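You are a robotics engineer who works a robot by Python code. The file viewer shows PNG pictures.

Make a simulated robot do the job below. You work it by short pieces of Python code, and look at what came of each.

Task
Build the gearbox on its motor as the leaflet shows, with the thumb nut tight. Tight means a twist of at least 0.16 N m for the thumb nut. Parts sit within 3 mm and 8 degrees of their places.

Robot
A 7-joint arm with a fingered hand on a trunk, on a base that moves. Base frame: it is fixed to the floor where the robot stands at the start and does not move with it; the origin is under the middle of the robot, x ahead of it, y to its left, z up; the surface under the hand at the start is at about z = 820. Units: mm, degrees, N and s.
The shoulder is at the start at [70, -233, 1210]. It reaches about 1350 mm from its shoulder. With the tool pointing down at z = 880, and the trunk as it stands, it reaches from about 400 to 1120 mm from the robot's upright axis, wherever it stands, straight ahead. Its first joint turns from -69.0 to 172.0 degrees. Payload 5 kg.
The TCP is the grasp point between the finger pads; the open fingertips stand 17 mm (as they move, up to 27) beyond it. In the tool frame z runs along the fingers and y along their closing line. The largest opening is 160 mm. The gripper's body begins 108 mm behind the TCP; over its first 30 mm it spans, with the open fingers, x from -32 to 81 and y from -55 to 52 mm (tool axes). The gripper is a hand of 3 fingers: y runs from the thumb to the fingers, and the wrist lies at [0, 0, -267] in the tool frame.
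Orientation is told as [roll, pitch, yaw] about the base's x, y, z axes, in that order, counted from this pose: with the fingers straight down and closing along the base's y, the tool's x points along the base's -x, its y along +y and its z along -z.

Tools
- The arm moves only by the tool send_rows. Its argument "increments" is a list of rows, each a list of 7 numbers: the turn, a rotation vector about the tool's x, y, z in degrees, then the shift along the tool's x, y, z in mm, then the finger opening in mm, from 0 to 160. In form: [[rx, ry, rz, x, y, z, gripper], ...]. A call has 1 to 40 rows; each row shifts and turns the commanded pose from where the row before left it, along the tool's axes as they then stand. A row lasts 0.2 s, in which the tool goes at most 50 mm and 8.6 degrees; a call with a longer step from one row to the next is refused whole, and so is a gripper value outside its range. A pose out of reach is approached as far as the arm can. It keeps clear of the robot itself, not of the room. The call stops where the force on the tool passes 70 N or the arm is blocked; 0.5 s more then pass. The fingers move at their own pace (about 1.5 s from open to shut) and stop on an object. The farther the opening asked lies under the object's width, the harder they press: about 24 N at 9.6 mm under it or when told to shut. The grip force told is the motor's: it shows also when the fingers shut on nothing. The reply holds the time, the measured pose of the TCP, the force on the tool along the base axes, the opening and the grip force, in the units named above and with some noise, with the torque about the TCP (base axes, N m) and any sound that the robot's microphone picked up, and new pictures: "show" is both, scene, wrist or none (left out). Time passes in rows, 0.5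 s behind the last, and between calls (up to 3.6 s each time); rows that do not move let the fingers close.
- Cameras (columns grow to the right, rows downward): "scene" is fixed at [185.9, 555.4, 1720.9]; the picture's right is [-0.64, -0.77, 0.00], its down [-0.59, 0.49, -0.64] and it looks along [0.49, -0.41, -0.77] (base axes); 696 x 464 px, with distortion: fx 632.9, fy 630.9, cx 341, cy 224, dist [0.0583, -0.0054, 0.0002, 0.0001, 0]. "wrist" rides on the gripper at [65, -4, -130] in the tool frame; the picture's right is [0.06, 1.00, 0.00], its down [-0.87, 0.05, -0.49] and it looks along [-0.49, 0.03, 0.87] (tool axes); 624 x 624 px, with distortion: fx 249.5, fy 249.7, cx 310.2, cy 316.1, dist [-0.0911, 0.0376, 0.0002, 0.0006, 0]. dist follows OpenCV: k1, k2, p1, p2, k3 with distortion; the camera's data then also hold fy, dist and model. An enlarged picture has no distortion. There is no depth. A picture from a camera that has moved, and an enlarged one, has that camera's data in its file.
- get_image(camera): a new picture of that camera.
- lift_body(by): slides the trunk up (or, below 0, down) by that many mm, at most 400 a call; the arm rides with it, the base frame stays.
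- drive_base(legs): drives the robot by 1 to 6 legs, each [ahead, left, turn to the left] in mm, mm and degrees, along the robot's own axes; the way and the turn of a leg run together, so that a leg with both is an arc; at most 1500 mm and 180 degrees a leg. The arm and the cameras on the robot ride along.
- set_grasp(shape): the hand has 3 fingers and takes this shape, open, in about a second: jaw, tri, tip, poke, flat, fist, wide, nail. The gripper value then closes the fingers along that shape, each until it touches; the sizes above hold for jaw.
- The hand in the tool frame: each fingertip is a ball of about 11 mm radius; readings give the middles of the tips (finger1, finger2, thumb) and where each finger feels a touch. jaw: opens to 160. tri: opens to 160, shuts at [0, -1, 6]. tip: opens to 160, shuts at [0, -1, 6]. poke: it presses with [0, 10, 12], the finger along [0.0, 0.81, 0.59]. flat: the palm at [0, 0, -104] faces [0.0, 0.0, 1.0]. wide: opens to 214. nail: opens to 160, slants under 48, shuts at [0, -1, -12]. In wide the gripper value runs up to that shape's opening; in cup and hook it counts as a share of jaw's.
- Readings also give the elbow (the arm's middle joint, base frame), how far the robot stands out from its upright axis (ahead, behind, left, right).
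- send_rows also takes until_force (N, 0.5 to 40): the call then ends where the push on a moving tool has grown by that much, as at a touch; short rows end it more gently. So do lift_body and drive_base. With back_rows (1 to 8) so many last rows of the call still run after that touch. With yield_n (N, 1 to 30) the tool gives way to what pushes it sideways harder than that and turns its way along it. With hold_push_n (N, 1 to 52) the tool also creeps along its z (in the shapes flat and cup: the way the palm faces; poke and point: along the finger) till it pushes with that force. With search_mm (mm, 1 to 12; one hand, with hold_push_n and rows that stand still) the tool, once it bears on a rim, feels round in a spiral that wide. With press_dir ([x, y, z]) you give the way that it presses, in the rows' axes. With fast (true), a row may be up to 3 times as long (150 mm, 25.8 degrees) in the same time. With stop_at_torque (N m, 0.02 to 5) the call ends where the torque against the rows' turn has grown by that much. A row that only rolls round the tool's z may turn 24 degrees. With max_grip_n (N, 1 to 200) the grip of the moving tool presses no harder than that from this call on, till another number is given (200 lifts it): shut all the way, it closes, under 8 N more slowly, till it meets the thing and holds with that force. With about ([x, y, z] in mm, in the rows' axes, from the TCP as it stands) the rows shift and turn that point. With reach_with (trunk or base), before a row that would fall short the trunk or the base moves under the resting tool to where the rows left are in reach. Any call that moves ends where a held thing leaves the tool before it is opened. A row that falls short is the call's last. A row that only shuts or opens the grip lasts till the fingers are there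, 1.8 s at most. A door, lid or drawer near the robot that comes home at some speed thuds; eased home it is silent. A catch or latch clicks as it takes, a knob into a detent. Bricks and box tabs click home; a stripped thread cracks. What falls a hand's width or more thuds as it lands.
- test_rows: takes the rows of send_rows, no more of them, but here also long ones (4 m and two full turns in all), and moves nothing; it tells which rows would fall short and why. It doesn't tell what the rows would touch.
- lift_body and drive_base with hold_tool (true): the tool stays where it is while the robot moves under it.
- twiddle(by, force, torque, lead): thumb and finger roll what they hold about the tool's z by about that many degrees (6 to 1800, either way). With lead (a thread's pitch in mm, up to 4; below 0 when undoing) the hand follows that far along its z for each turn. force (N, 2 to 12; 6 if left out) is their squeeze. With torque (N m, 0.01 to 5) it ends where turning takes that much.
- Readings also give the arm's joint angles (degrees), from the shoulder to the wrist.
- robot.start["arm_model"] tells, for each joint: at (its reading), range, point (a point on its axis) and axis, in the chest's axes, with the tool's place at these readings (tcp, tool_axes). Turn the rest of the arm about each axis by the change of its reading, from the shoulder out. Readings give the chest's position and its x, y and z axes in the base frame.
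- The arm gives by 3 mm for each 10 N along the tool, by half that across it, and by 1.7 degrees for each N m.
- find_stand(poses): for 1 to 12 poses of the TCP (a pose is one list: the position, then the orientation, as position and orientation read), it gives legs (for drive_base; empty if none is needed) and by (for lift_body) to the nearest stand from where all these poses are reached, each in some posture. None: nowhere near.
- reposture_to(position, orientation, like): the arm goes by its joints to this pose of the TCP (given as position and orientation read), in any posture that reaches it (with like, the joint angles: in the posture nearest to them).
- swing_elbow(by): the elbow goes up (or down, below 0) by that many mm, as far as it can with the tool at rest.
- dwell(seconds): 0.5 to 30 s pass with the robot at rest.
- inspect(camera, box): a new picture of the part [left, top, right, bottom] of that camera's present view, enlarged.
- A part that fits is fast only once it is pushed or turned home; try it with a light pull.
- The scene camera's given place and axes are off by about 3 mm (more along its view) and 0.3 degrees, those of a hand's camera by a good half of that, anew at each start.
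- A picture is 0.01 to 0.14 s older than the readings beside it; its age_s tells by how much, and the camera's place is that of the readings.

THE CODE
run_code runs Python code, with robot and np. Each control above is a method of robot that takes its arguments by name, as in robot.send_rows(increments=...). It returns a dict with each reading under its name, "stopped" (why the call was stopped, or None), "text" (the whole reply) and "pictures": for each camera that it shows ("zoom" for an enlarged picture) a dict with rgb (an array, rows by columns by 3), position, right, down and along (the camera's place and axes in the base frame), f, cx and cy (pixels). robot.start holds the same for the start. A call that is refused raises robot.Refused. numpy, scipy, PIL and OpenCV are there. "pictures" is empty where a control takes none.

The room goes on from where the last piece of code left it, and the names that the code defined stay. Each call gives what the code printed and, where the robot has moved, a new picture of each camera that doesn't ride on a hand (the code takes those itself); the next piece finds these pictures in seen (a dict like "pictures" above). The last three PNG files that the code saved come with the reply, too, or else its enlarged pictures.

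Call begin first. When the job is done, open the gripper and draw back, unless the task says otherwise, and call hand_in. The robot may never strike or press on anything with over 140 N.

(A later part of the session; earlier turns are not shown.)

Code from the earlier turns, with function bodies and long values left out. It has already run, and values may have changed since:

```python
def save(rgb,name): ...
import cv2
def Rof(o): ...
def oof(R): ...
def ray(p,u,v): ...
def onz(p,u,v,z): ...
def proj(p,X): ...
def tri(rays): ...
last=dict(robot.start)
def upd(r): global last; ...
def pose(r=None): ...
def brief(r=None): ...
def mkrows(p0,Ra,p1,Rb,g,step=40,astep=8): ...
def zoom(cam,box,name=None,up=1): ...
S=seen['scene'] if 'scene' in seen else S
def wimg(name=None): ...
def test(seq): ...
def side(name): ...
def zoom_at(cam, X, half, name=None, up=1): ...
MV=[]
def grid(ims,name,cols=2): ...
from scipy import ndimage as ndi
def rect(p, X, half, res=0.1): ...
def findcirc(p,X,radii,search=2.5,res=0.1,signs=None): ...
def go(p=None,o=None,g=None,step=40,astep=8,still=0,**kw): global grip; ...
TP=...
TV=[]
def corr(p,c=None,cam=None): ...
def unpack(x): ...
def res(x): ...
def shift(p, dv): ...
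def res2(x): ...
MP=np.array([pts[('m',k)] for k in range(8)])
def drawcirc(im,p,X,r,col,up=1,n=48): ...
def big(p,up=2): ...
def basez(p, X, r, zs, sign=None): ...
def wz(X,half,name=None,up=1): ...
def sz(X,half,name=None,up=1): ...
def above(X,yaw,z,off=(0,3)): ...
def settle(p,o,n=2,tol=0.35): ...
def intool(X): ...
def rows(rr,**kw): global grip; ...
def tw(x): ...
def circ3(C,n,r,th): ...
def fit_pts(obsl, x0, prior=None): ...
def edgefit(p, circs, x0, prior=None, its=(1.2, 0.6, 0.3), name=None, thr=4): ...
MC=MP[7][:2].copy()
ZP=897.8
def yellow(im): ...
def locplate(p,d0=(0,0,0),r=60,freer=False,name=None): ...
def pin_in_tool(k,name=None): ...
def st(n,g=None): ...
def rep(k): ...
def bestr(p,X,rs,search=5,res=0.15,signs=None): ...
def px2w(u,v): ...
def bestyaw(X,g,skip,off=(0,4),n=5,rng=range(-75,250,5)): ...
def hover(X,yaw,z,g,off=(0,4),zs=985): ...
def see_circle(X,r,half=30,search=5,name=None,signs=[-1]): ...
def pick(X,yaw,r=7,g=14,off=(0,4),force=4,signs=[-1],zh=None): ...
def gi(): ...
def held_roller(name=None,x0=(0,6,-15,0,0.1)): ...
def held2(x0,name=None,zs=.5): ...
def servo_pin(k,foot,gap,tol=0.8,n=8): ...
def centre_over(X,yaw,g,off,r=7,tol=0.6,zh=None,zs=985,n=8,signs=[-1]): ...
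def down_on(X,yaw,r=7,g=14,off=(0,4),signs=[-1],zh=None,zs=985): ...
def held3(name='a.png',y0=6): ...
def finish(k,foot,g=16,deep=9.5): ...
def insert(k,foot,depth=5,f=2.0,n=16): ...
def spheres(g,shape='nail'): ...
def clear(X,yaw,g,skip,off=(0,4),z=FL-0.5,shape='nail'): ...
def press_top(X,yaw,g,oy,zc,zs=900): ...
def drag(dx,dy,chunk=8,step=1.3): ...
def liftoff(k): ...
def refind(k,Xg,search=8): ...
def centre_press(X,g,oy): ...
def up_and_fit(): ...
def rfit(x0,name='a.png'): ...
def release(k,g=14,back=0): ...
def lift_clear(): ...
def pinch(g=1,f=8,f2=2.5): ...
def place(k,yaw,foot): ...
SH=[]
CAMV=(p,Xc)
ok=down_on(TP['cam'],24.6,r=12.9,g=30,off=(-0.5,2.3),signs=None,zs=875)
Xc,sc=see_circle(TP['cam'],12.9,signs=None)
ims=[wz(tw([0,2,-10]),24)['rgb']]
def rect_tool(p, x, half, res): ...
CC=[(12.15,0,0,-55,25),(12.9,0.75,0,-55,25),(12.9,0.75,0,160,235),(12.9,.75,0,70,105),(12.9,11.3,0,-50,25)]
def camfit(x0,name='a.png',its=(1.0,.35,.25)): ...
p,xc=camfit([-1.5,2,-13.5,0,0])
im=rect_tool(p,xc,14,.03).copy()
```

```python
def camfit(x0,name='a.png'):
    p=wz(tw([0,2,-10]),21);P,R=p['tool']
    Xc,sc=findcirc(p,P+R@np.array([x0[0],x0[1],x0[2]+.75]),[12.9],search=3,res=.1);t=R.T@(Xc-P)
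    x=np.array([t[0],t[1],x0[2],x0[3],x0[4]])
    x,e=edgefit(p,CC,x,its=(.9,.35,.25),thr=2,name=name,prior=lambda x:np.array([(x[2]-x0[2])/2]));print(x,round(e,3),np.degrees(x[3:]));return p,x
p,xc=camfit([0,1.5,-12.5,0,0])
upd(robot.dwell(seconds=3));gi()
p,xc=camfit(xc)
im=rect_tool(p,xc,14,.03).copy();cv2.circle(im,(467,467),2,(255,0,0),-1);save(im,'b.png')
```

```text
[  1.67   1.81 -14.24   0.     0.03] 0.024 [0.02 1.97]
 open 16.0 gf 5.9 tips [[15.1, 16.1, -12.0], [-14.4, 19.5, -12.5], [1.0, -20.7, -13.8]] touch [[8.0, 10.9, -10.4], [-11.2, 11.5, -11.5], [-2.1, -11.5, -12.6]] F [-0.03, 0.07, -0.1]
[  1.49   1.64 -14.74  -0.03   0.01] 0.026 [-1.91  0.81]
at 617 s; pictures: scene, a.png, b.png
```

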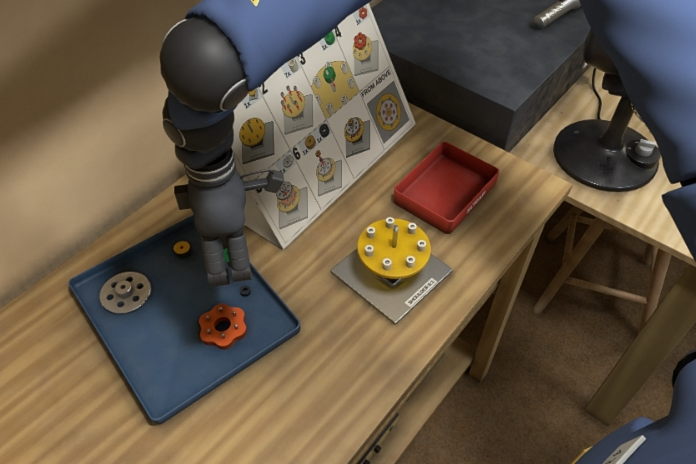

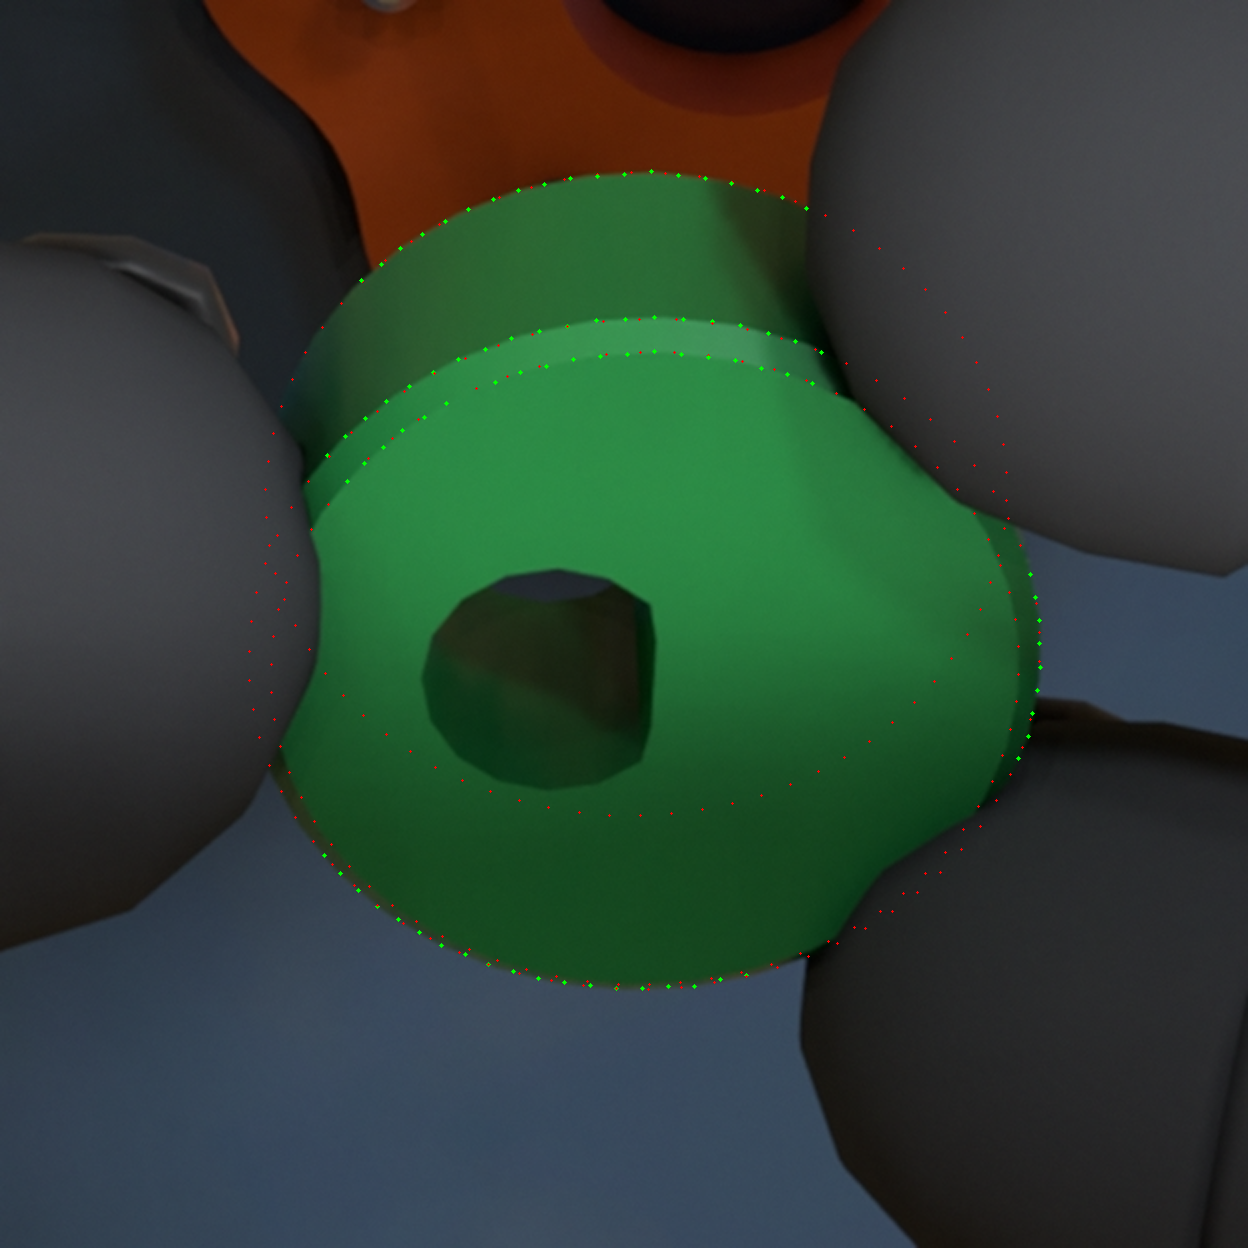

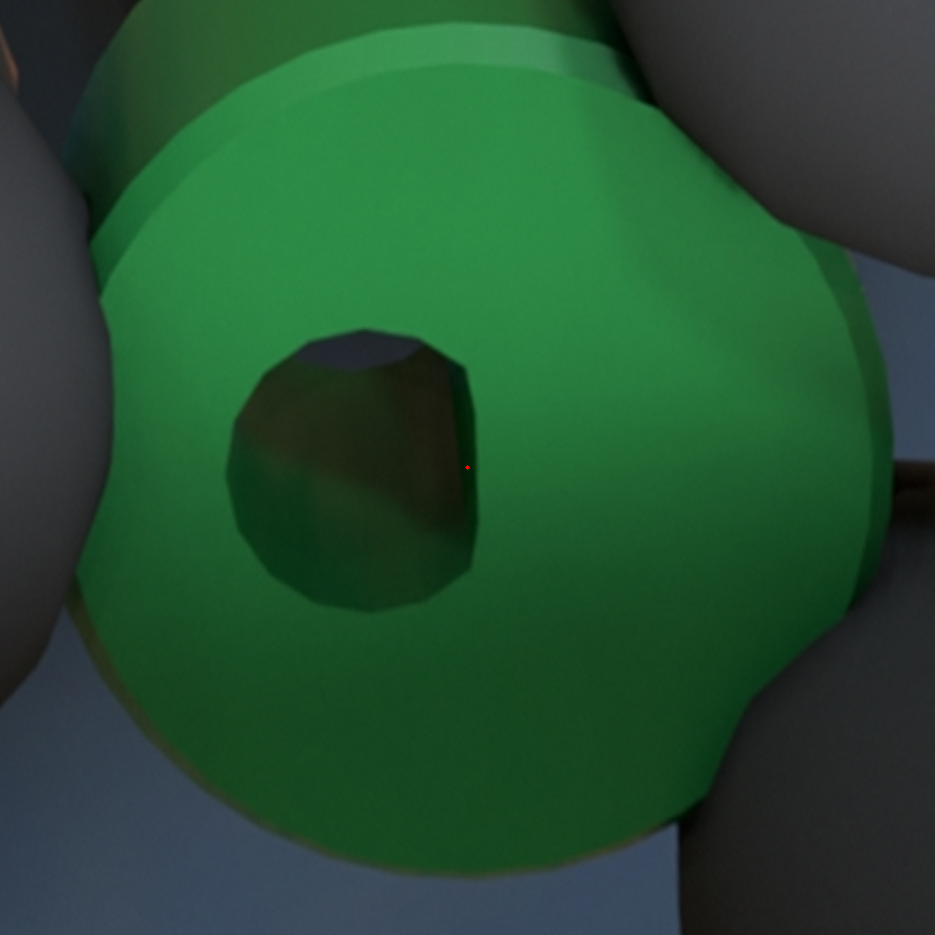

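```python
def dfit(p,x):
    res=.04;im=ndi.gaussian_filter(rect_tool(p,x,10,res).astype(float),(1.5,1.5,0));m=im.shape[0]//2
    a=np.radians(np.arange(50,311,6.));C=np.c_[4.2*np.sin(a),4.2*np.cos(a)];N=np.c_[np.sin(a),np.cos(a)]   # (x,y), y = flat normal
    s=np.linspace(-2.6,2.6,22);C=np.r_[C,np.c_[s,np.full(22,3.22)]];N=np.r_[N,np.tile([0,1],(22,1))]
    best=(0,)
    for th in np.arange(-14,14.1,.5):
        c,s_=np.cos(np.radians(th)),np.sin(np.radians(th));M=np.array([[c,s_],[-s_,c]])
        for dx in(-.1,0,.1):
            for dy in(-.1,0,.1):
                Q=(C+[0,-2.97])@M.T+[dx,dy];n=N@M.T;v=[]
                for k in(-.12,.12):
                    q=Q+n*k;v.append(np.stack([ndi.map_coordinates(im[...,ch],[m-q[:,0]/res,m+q[:,1]/res],order=1) for ch in range(3)]))
                sc=np.sqrt(np.abs(v[0]-v[1]).sum(0)).mean()
                if sc>best[0]:best=(sc,th,np.array([0,-2.97])@M.T+[dx,dy])
    return best
def cam_state(x0,name='a.png'):
    p,x=camfit(x0,name);sc,th,h=dfit(p,x)
    top=x[:3]+[h[0],h[1],0];foot=top-12*np.array([x[3],x[4],-1]);print(' flat',th,round(sc,1),'hole foot',foot);return x,th,foot
rows(st(2),max_grip_n=4)
xc,th,foot=cam_state(xc)
hover(MP[7],184.1,985,10,foot[:2],zs=995);gi()
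xc,th,foot=cam_state(xc)
t,d=pin_in_tool(7,'b.png');print(t,t-foot,d);brief()
```

```text
[  1.61   1.71 -14.67  -0.03   0.01] 0.025 [-1.53  0.81]
 flat 2.0 9.5 hole foot [ 1.83 -1.43 -2.67]
 open 15.9 gf 4.4 tips [[15.0, 17.6, -12.6], [-15.4, 18.5, -11.0], [-0.6, -19.6, -13.2]] touch [[7.0, 10.7, -12.3], [-11.2, 11.3, -11.7], [-2.3, -10.5, -12.3]] F [0.04, 0.22, -0.56]
[  1.2    2.97 -12.17   0.03  -0.09] 0.015 [ 1.75 -4.89]
 flat 1.0 2.1 hole foot [ 0.78  1.12 -0.17]
[ 1.04 -1.17 33.45] [ 0.26 -2.29 33.61] (array([-0.16,  0.93,  0.48]), 116, 0.09)
t 622.5 pos [614.7, 82.5, 985.9] ori [0.0, 0.0, -176.4] F [-0.3, 0.3, 0.1] T [0.01, 0.0, 0.01] open 15.9 gf 4.4 stop None
at 623 s; pictures: scene, a.png, b.png
```

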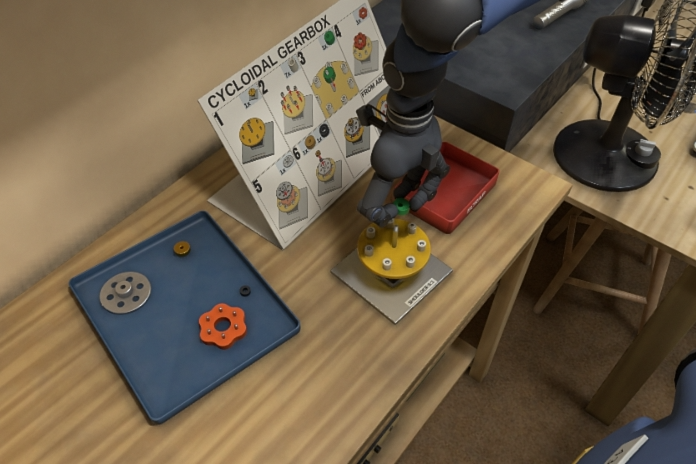

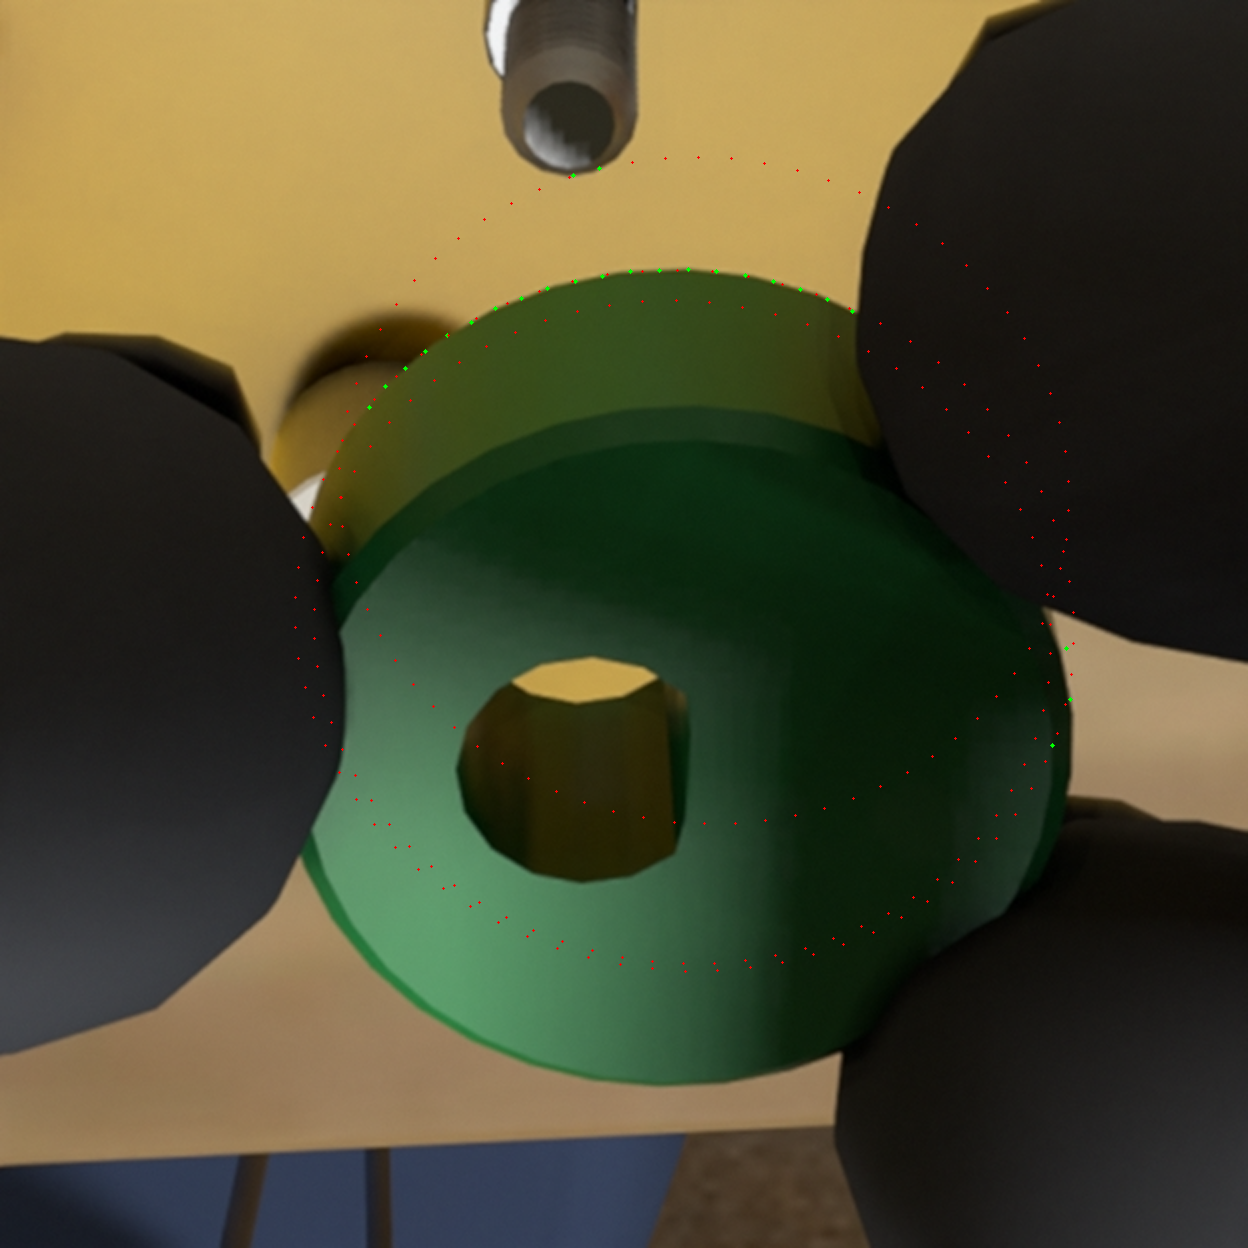

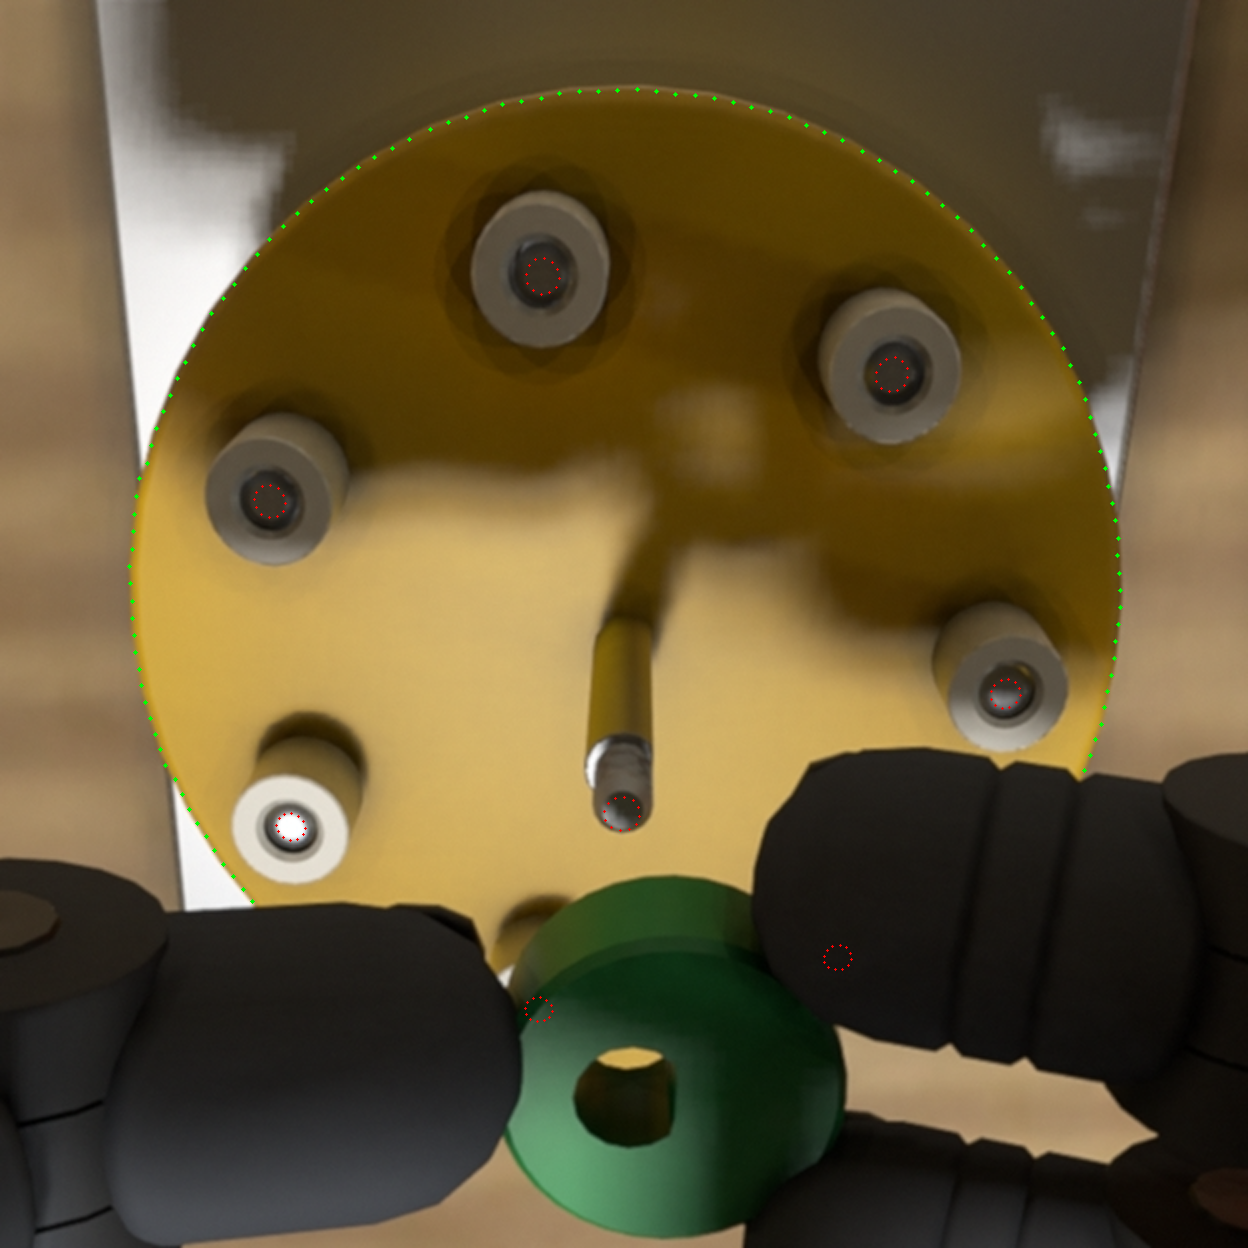

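```python
def camfit(x0,name='a.png'):
    p=wz(tw([0,2,-10]),21);P,R=p['tool'];x=np.array(x0,float)
    x,e=edgefit(p,[(12.9,.75,0,150,240),(12.9,.75,0,70,105),(12.9,11.3,0,-50,25)],x,its=(2.,1.,.5),thr=4,prior=lambda x:np.r_[(x[2]-x0[2])/.1,(x[3:]-x0[3:])/.005])
    x,e=edgefit(p,CC,x,its=(.6,.35,.25),thr=2,name=name,prior=lambda x:np.array([(x[2]-x0[2])/1]));print(x,round(e,3),np.degrees(x[3:]));return p,x
xc,th,foot=cam_state(np.array([0.,2.5,-14.7,0,0]))
```

```text
[ -1.74   3.1  -15.56  -0.01   0.02] 0.024 [-0.58  1.22]
 flat 1.0 11.9 hole foot [-1.67 -0.12 -3.56]
at 623 s; pictures: a.png
```

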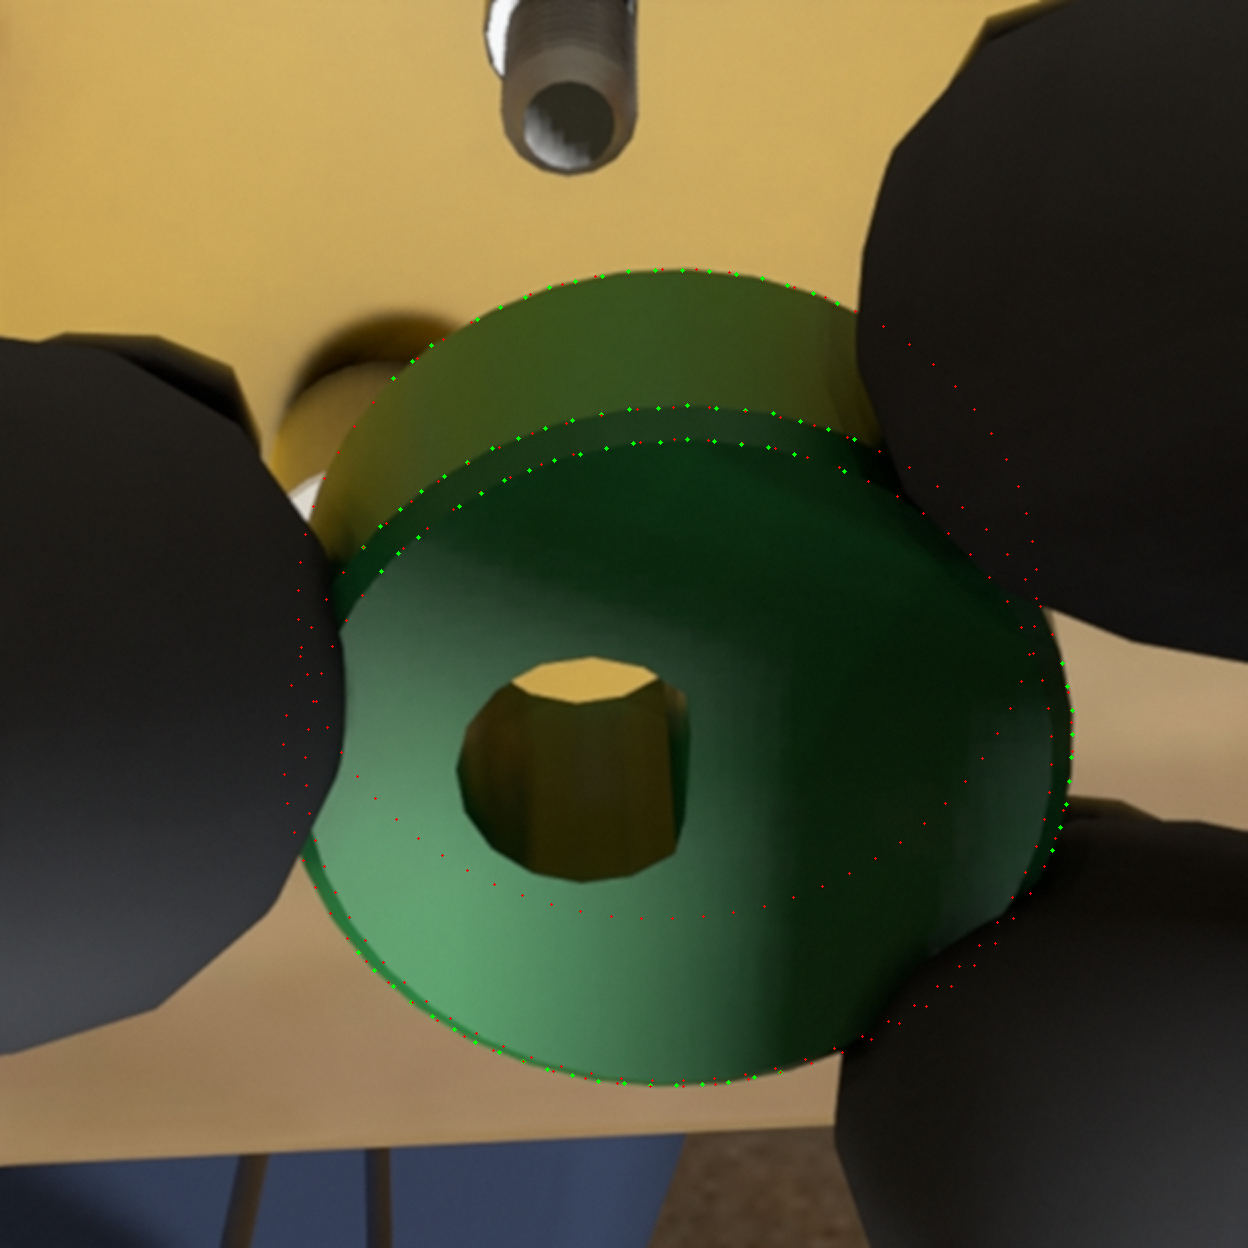

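```python
def camtool(p):
    P,R=p['tool'];return R.T@(np.array(p['position'])-P),R.T@np.array(p['along'])*100
for q in MV+[v[0] for v in TV]: print(*camtool(q))
print('corr')
for q in [s[0] for s in SH]+[CAMV[0],p]: print(*camtool(q))
q=wz(tw([0,2,-10]),21);print(*camtool(q))
upd(robot.dwell(seconds=.5));brief();q=wz(tw([0,2,-10]),21);print(*camtool(q))
```

```text
[  64.71   -5.77 -131.35] [-49.12   3.02  87.04]
[  64.81   -4.87 -130.51] [-48.92   3.13  87.16]
[  65.68   -3.16 -130.76] [-48.81   3.05  87.22]
[  63.71   -3.97 -131.56] [-49.01   3.15  87.12]
[  65.88   -5.08 -131.2 ] [-49.11   2.93  87.06]
[  64.55   -3.15 -130.2 ] [-49.     3.16  87.11]
[  65.49   -4.94 -131.14] [-49.19   2.98  87.02]
[  64.84   -4.51 -128.81] [-48.96   3.15  87.14]
[  63.63   -6.   -130.19] [-49.04   2.8   87.1 ]
[  63.53   -5.8  -131.89] [-49.21   3.04  86.99]
[  67.46   -5.98 -130.97] [-49.03   2.99  87.11]
[  64.11   -4.13 -130.39] [-49.     2.87  87.13]
corr
[  65.36   -5.1  -130.85] [-49.23   3.08  86.98]
[  67.11   -5.82 -131.72] [-49.31   3.38  86.93]
[  66.19   -4.74 -129.54] [-49.31   3.08  86.95]
[  65.29   -4.03 -129.72] [-49.32   2.72  86.95]
[  69.34   -5.24 -130.57] [-49.25   3.22  86.98]
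[  65.81   -3.66 -131.89] [-49.09   3.11  87.06]
t 623.0 pos [614.6, 82.7, 985.9] ori [0.0, 0.0, -176.4] F [-0.4, 0.9, -1.0] T [-0.03, -0.01, 0.04] open 15.9 gf 3.3 stop None
[  65.8    -3.56 -131.89] [-49.11   3.11  87.05]
at 623 s; pictures: scene, 1213_zoom.png, 1216_zoom.png
```

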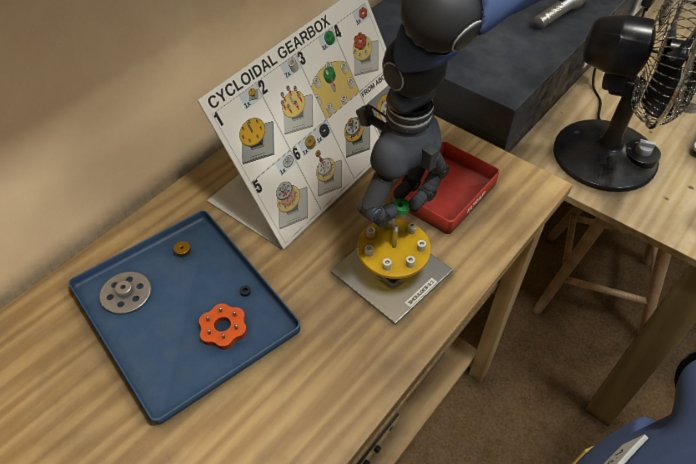

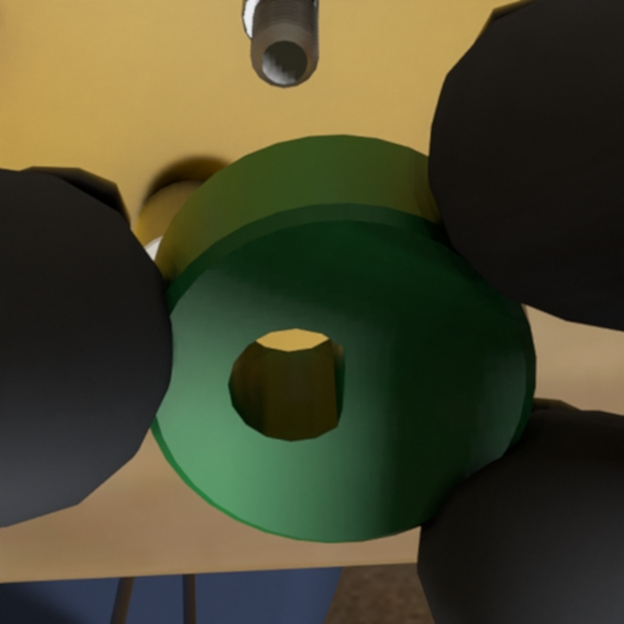

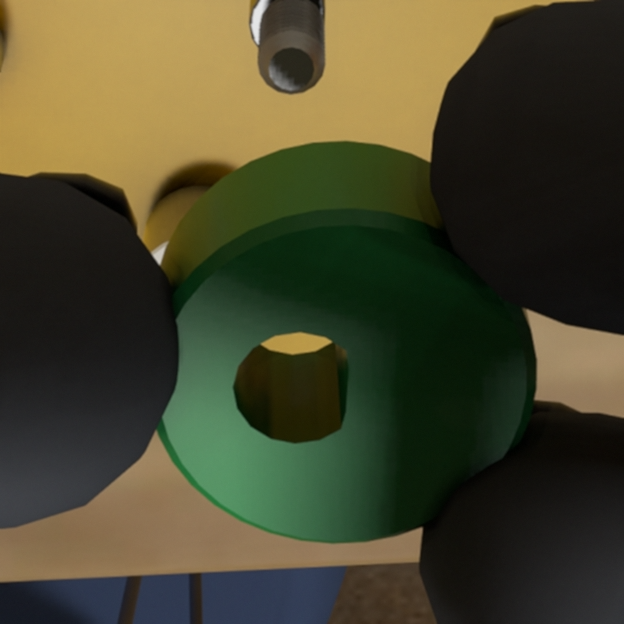

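```python
TN=np.array([65,-4.3,-130.4])
MN=np.mean([q['tool'][1].T@np.array([q['right'],q['down'],q['along']]).T for q in MV+[v[0] for v in TV]],0);U,_,Vt=np.linalg.svd(MN);MN=U@Vt
def rigid(p):
    P,R=pose();p=dict(p);p['position']=P+R@TN;p['right'],p['down'],p['along']=(R@MN).T;return p
WB=dict(robot.get_image(camera='wrist')['pictures']['wrist']);WB.pop('rgb')
def zoom_at(cam,X,half,name=None,up=1):
    base=S if cam=='scene' else rigid(WB)
    u,v=proj(base,X)[0];d=np.linalg.norm(np.array(X)-base['position'])
    h=max(half/d*base['f'],20);w,hh=(696,464) if cam=='scene' else (624,624)
    p=dict(zoom(cam,[max(0,u-h),max(0,v-h),min(w,u+h),min(hh,v+h)],name,up));p['cam']=cam;p['tool']=pose();p['tips']=last.get('fingertips')
    return rigid(p) if cam=='wrist' else p
xc,th,foot=cam_state(np.array([-1.5,2.5,-14.7,0,0]))
t,d=pin_in_tool(7);print(t,t-foot,d)
rows([[0,0,0,*((t-foot)[:2]/6),4,10]]*6+st(3));brief()
xc,th,foot=cam_state(xc);t,d=pin_in_tool(7,'b.png');print(t,t-foot,d)
```

```text
[ -2.01   1.78 -13.98  -0.01   0.02] 0.022 [-0.48  1.24]
 flat -1.0 11.7 hole foot [-1.95 -1.45 -1.98]
[ 0.64 -2.31 35.04] [ 2.59 -0.86 37.01] (array([-0.73,  2.24, -1.12]), 117, 0.096)
t 624.9 pos [617.0, 83.2, 962.1] ori [0.0, 0.0, -176.4] F [-1.0, 0.0, 0.3] T [-0.01, 0.0, 0.04] open 15.9 gf 3.7 stop None
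[ -1.99   1.78 -13.98  -0.01   0.02] 0.02 [-0.49  1.27]
 flat 1.0 10.9 hole foot [-1.94 -1.45 -1.98]
[-1.51 -1.01 10.96] [ 0.44  0.45 12.94] (array([-0.39,  1.3 , -0.84]), 110, 0.075)
at 625 s; pictures: scene, a.png, b.png
```

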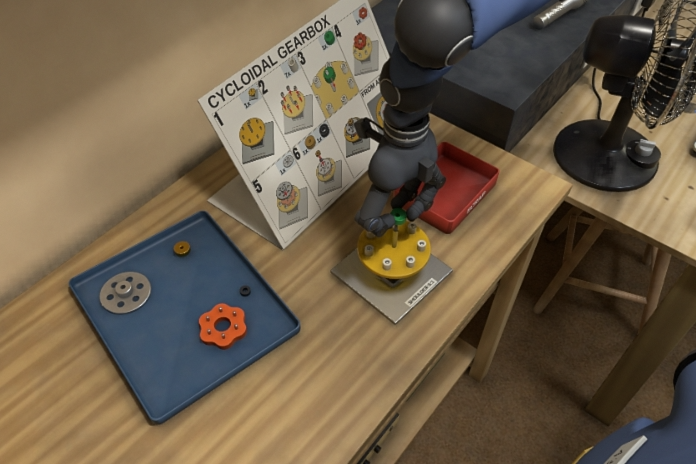

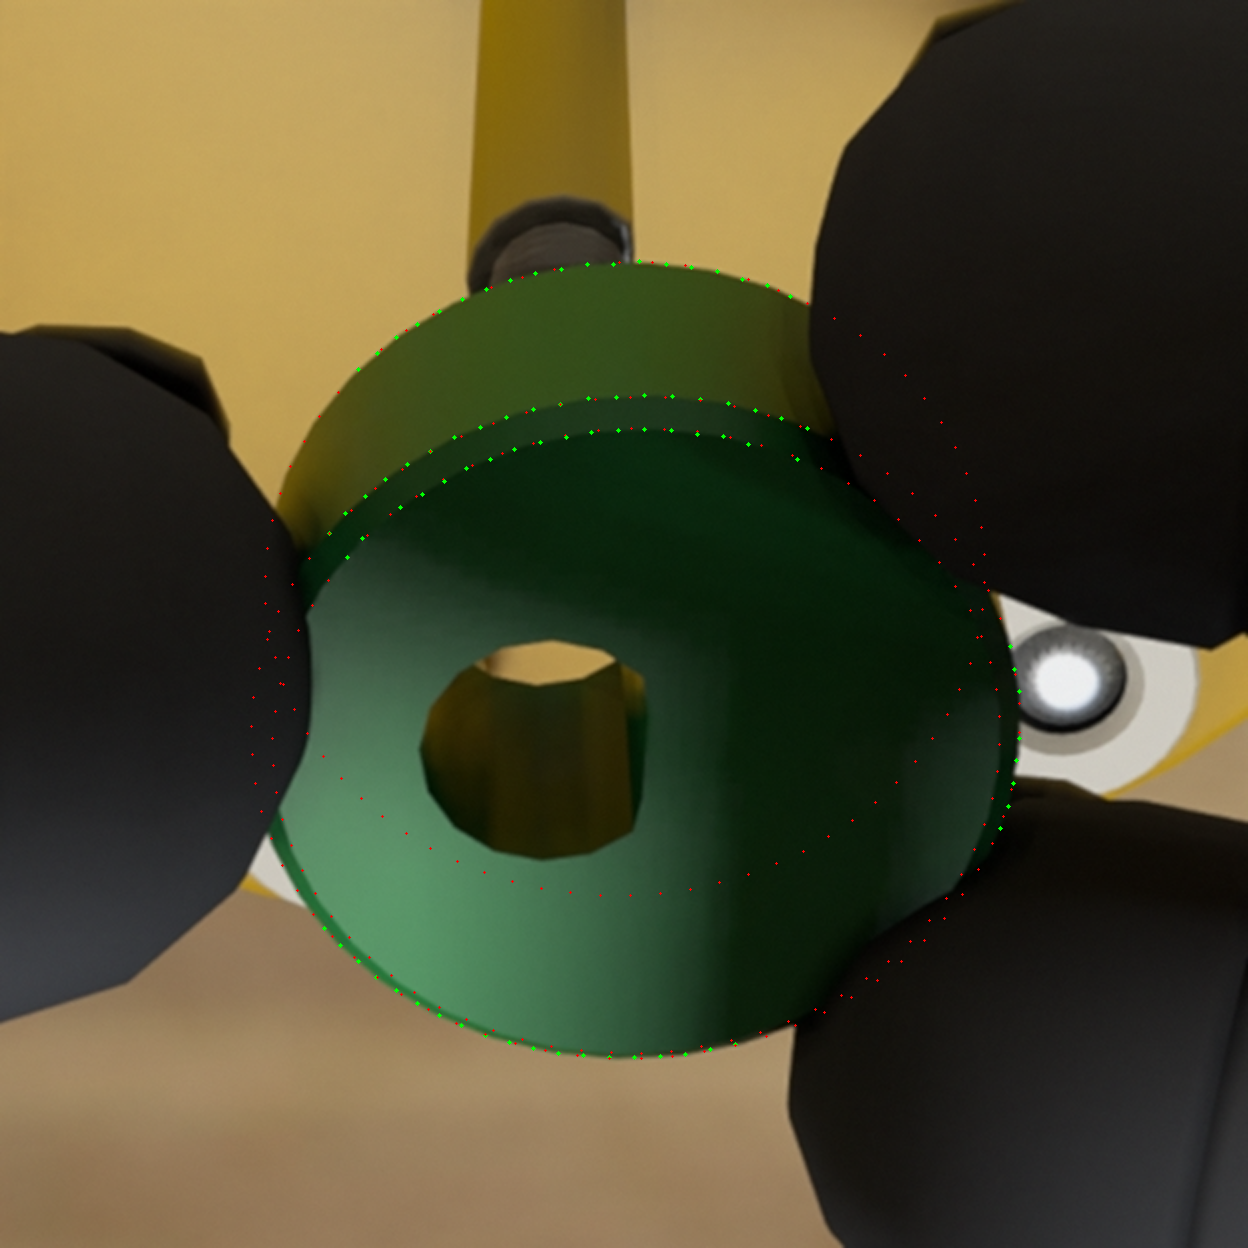

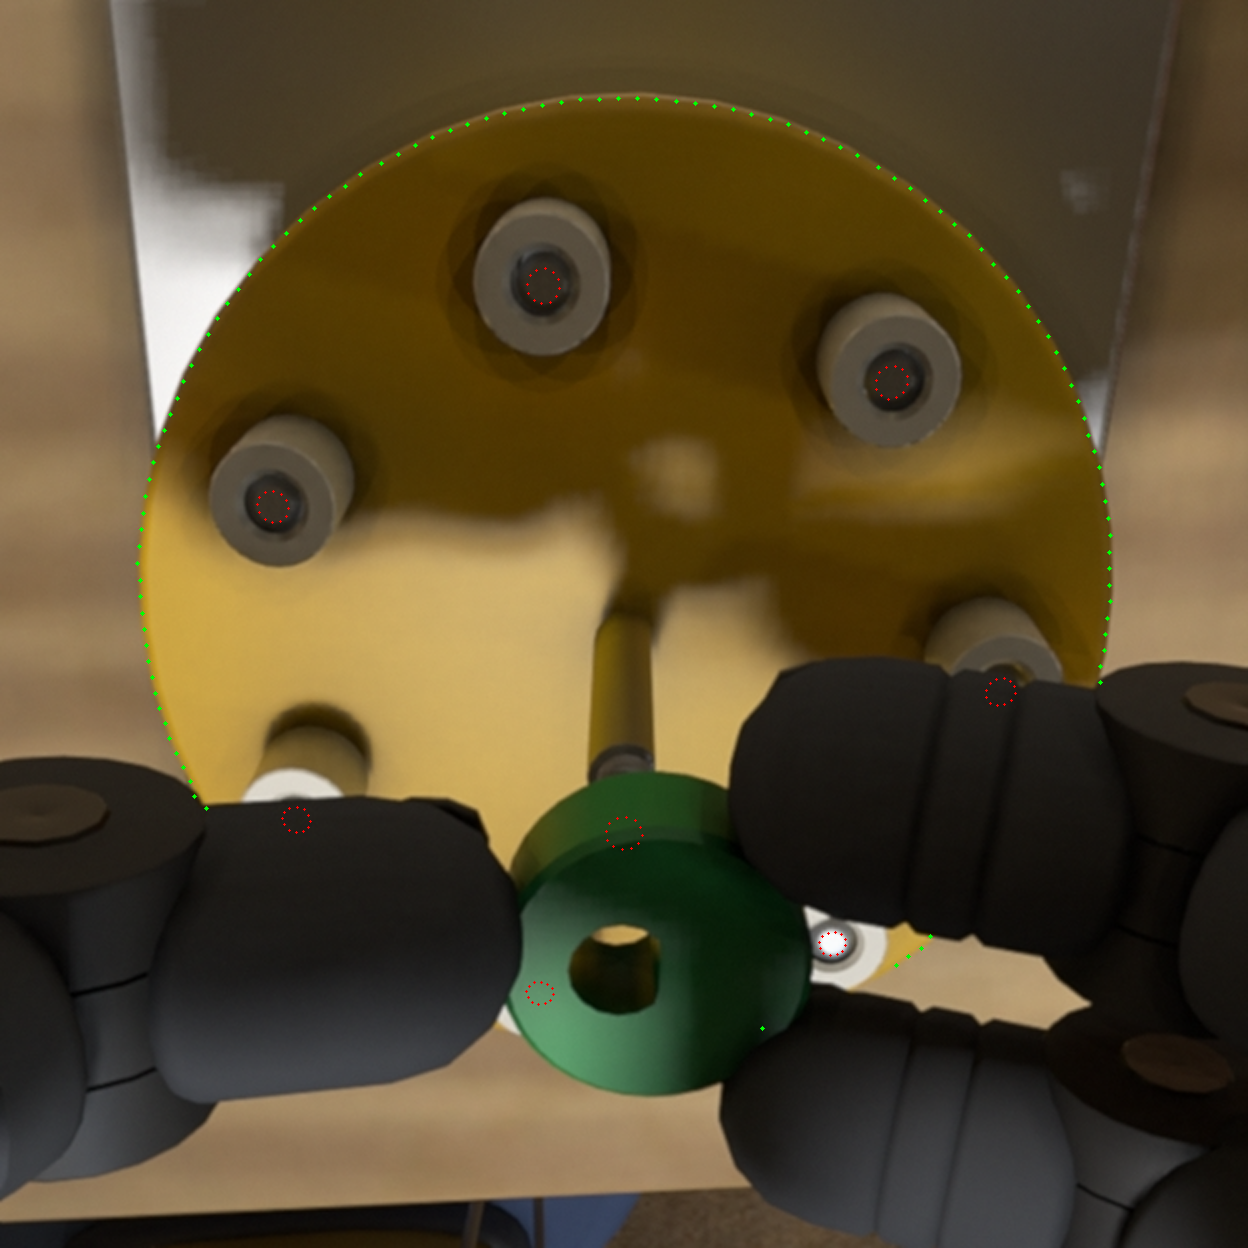

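```python
bias=np.array([0.25,0,0])
def err():
    t,d=pin_in_tool(7);e=t+bias-foot;print('  e',e,'F',last.get('mean force') or last['contact_force'],bool(last['stopped']));return e
e=err();rows([[0,0,0.2,e[0]/3,e[1]/3,3,10]]*3+st(2));e=err()
rows([[0,0,0,e[0]/6,e[1]/6,1,10]]*6+st(2),until_force=2);e=err()
if not last['stopped']:
    rows([[0,0,0,e[0]/6,e[1]/6,1,10]]*6+st(2),until_force=2);e=err()
if not last['stopped']:
    rows([[0,0,0,e[0]/6,e[1]/6,1,10]]*6+st(2),until_force=2);e=err()
xc,th,f2=cam_state(xc)
sz(MP[7],40,'b.png')
```

```text
e [ 0.69  0.44 12.89] F [0.02, 0.07, -0.29] False
  e [0.68 0.07 2.87] F [-0.4, 0.14, -0.22] False
  e [ 1.01 -0.08 -3.07] F [-0.13, -0.35, -0.17] False
  e [-0.02 -0.47 -8.96] F [0.27, 0.05, -0.31] False
  e [ -0.76   0.45 -13.56] F [-0.3, -0.5, 0.4] True
[ -1.98   1.58 -13.94   0.01   0.  ] 0.028 [0.58 0.06]
 flat 2.0 11.1 hole foot [-2.21 -1.4  -1.94]
at 631 s; pictures: scene, a.png, b.png
```

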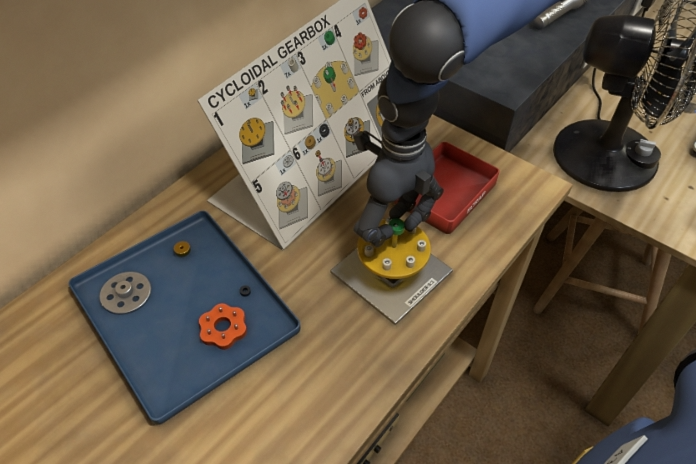

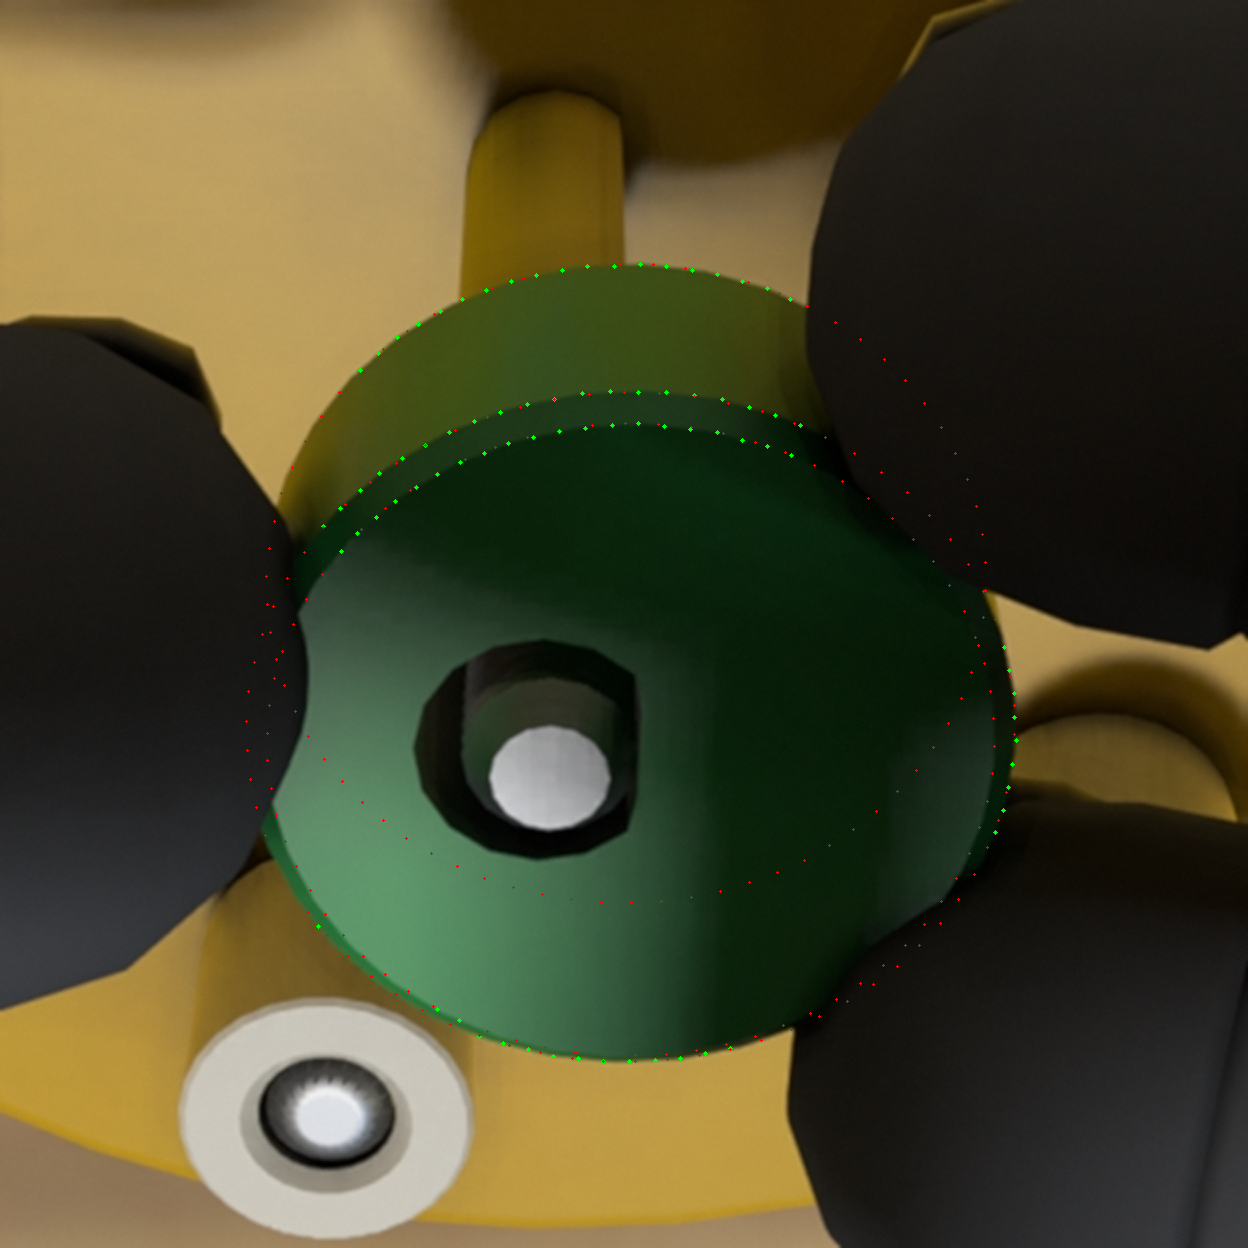

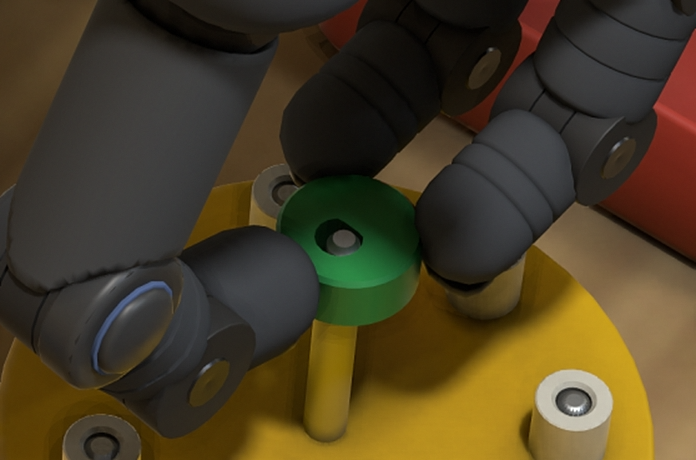

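```python
for i in range(8):
    e=err()
    if e[2]<-43: break
    n=int(min(6,np.ceil((e[2]+44)/1.5)))
    rr=rows([[0,0,0,e[0]*.7/n,e[1]*.7/n,1.5,10]]*n+st(2),until_force=3.5)
    if rr['stopped']: gi();e=err();break
gi();wz(tw([0,2,-10]),30,'a.png');sz(MP[7]-[0,0,35],50,'b.png')
```

```text
e [ -0.77   0.43 -13.56] F [-0.3, -0.5, 0.4] True
  e [ -0.58  -0.16 -22.29] F [-1.62, 0.72, 0.87] False
  e [  0.17   0.18 -31.47] F [0.56, -0.64, 0.27] False
  e [ -0.34  -0.23 -39.56] F [-1.16, 1.4, 0.27] False
  e [  0.47   0.03 -45.18] F [1.48, -0.27, 0.26] False
 open 15.8 gf 3.6 tips [[15.0, 17.6, -12.6], [-15.2, 18.7, -12.1], [-0.5, -19.9, -13.0]] touch [[7.9, 10.8, -12.0], [-9.3, 11.9, -9.4], [-2.1, -11.6, -13.7]] F [1.48, -0.27, 0.26]
at 638 s; pictures: scene, a.png, b.png
```

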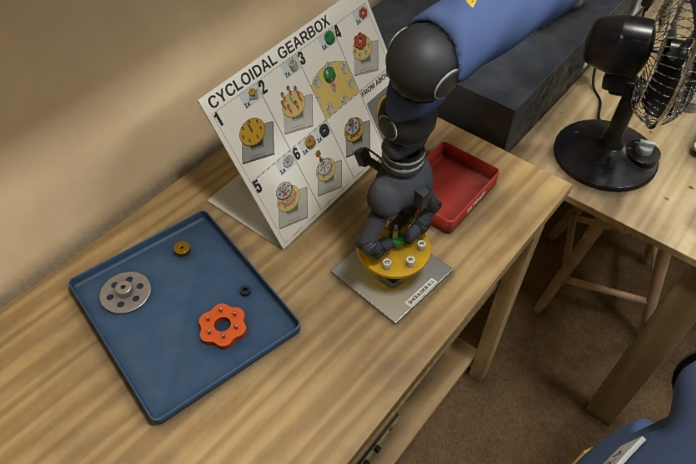

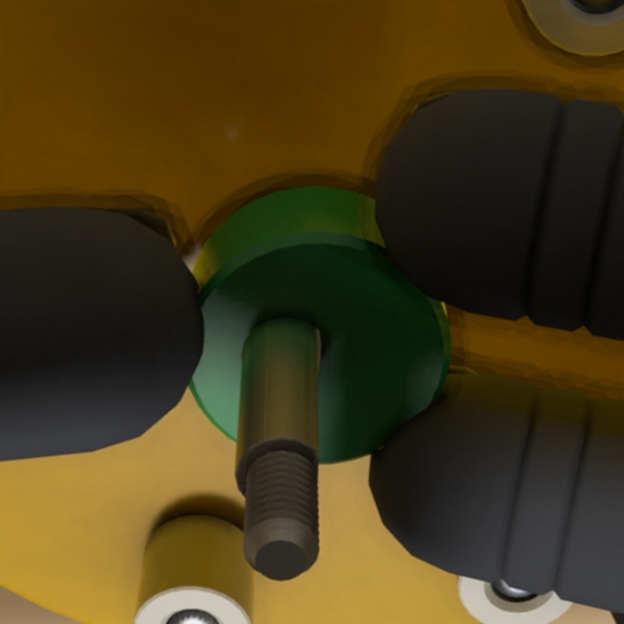

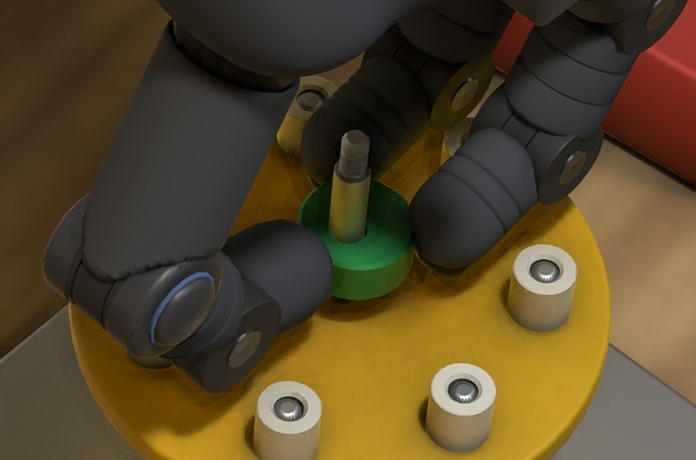

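```python
rr=rows([[0,0,0,0.1,0,1,10]]*2+st(2),until_force=2.5);e=err();gi()
rows(st(5,25));gi();wz(tw([0,2,-5]),30,'a.png')
if last.get('touch') is None:
    rows([[0,0,0,0,0,-4,25]]*5+[[0,0,0,0,0,-16,25]]*5+st(1));brief()
    go([640,200,1010],[0,0,100],step=30,still=1)
    q=sz(np.r_[MC,910],70);im=big(q);CE=MC+3*np.array([np.cos(np.radians(-84.4)),np.sin(np.radians(-84.4))])
    drawcirc(im,q,[*CE,ZP+12],12.2,(255,0,0),2,40);drawcirc(im,q,[*CE,ZP],12.9,(255,0,0),2,40);save(im,'b.png')
```

```text
e [  0.04  -0.16 -47.31] F [0.02, 0.3, 0.45] False
 open 15.8 gf 4.4 tips [[15.0, 17.6, -12.6], [-15.2, 18.7, -12.1], [-0.5, -19.9, -13.0]] touch [[8.5, 10.7, -12.3], [-10.2, 11.5, -10.3], [-1.4, -10.8, -12.9]] F [0.02, 0.3, 0.45]
 open 25.2 gf 0.1 tips [[14.7, 22.8, -11.7], [-15.2, 23.0, -12.7], [-0.9, -25.3, -13.8]] touch None F [-0.11, 0.12, 0.15]
t 643.2 pos [616.5, 82.8, 1003.9] ori [-0.2, -0.1, -176.7] F [0.4, -0.6, -0.2] T [0.01, -0.01, -0.01] open 25.6 gf 0.1 stop None
at 646 s; pictures: scene, a.png, b.png
```

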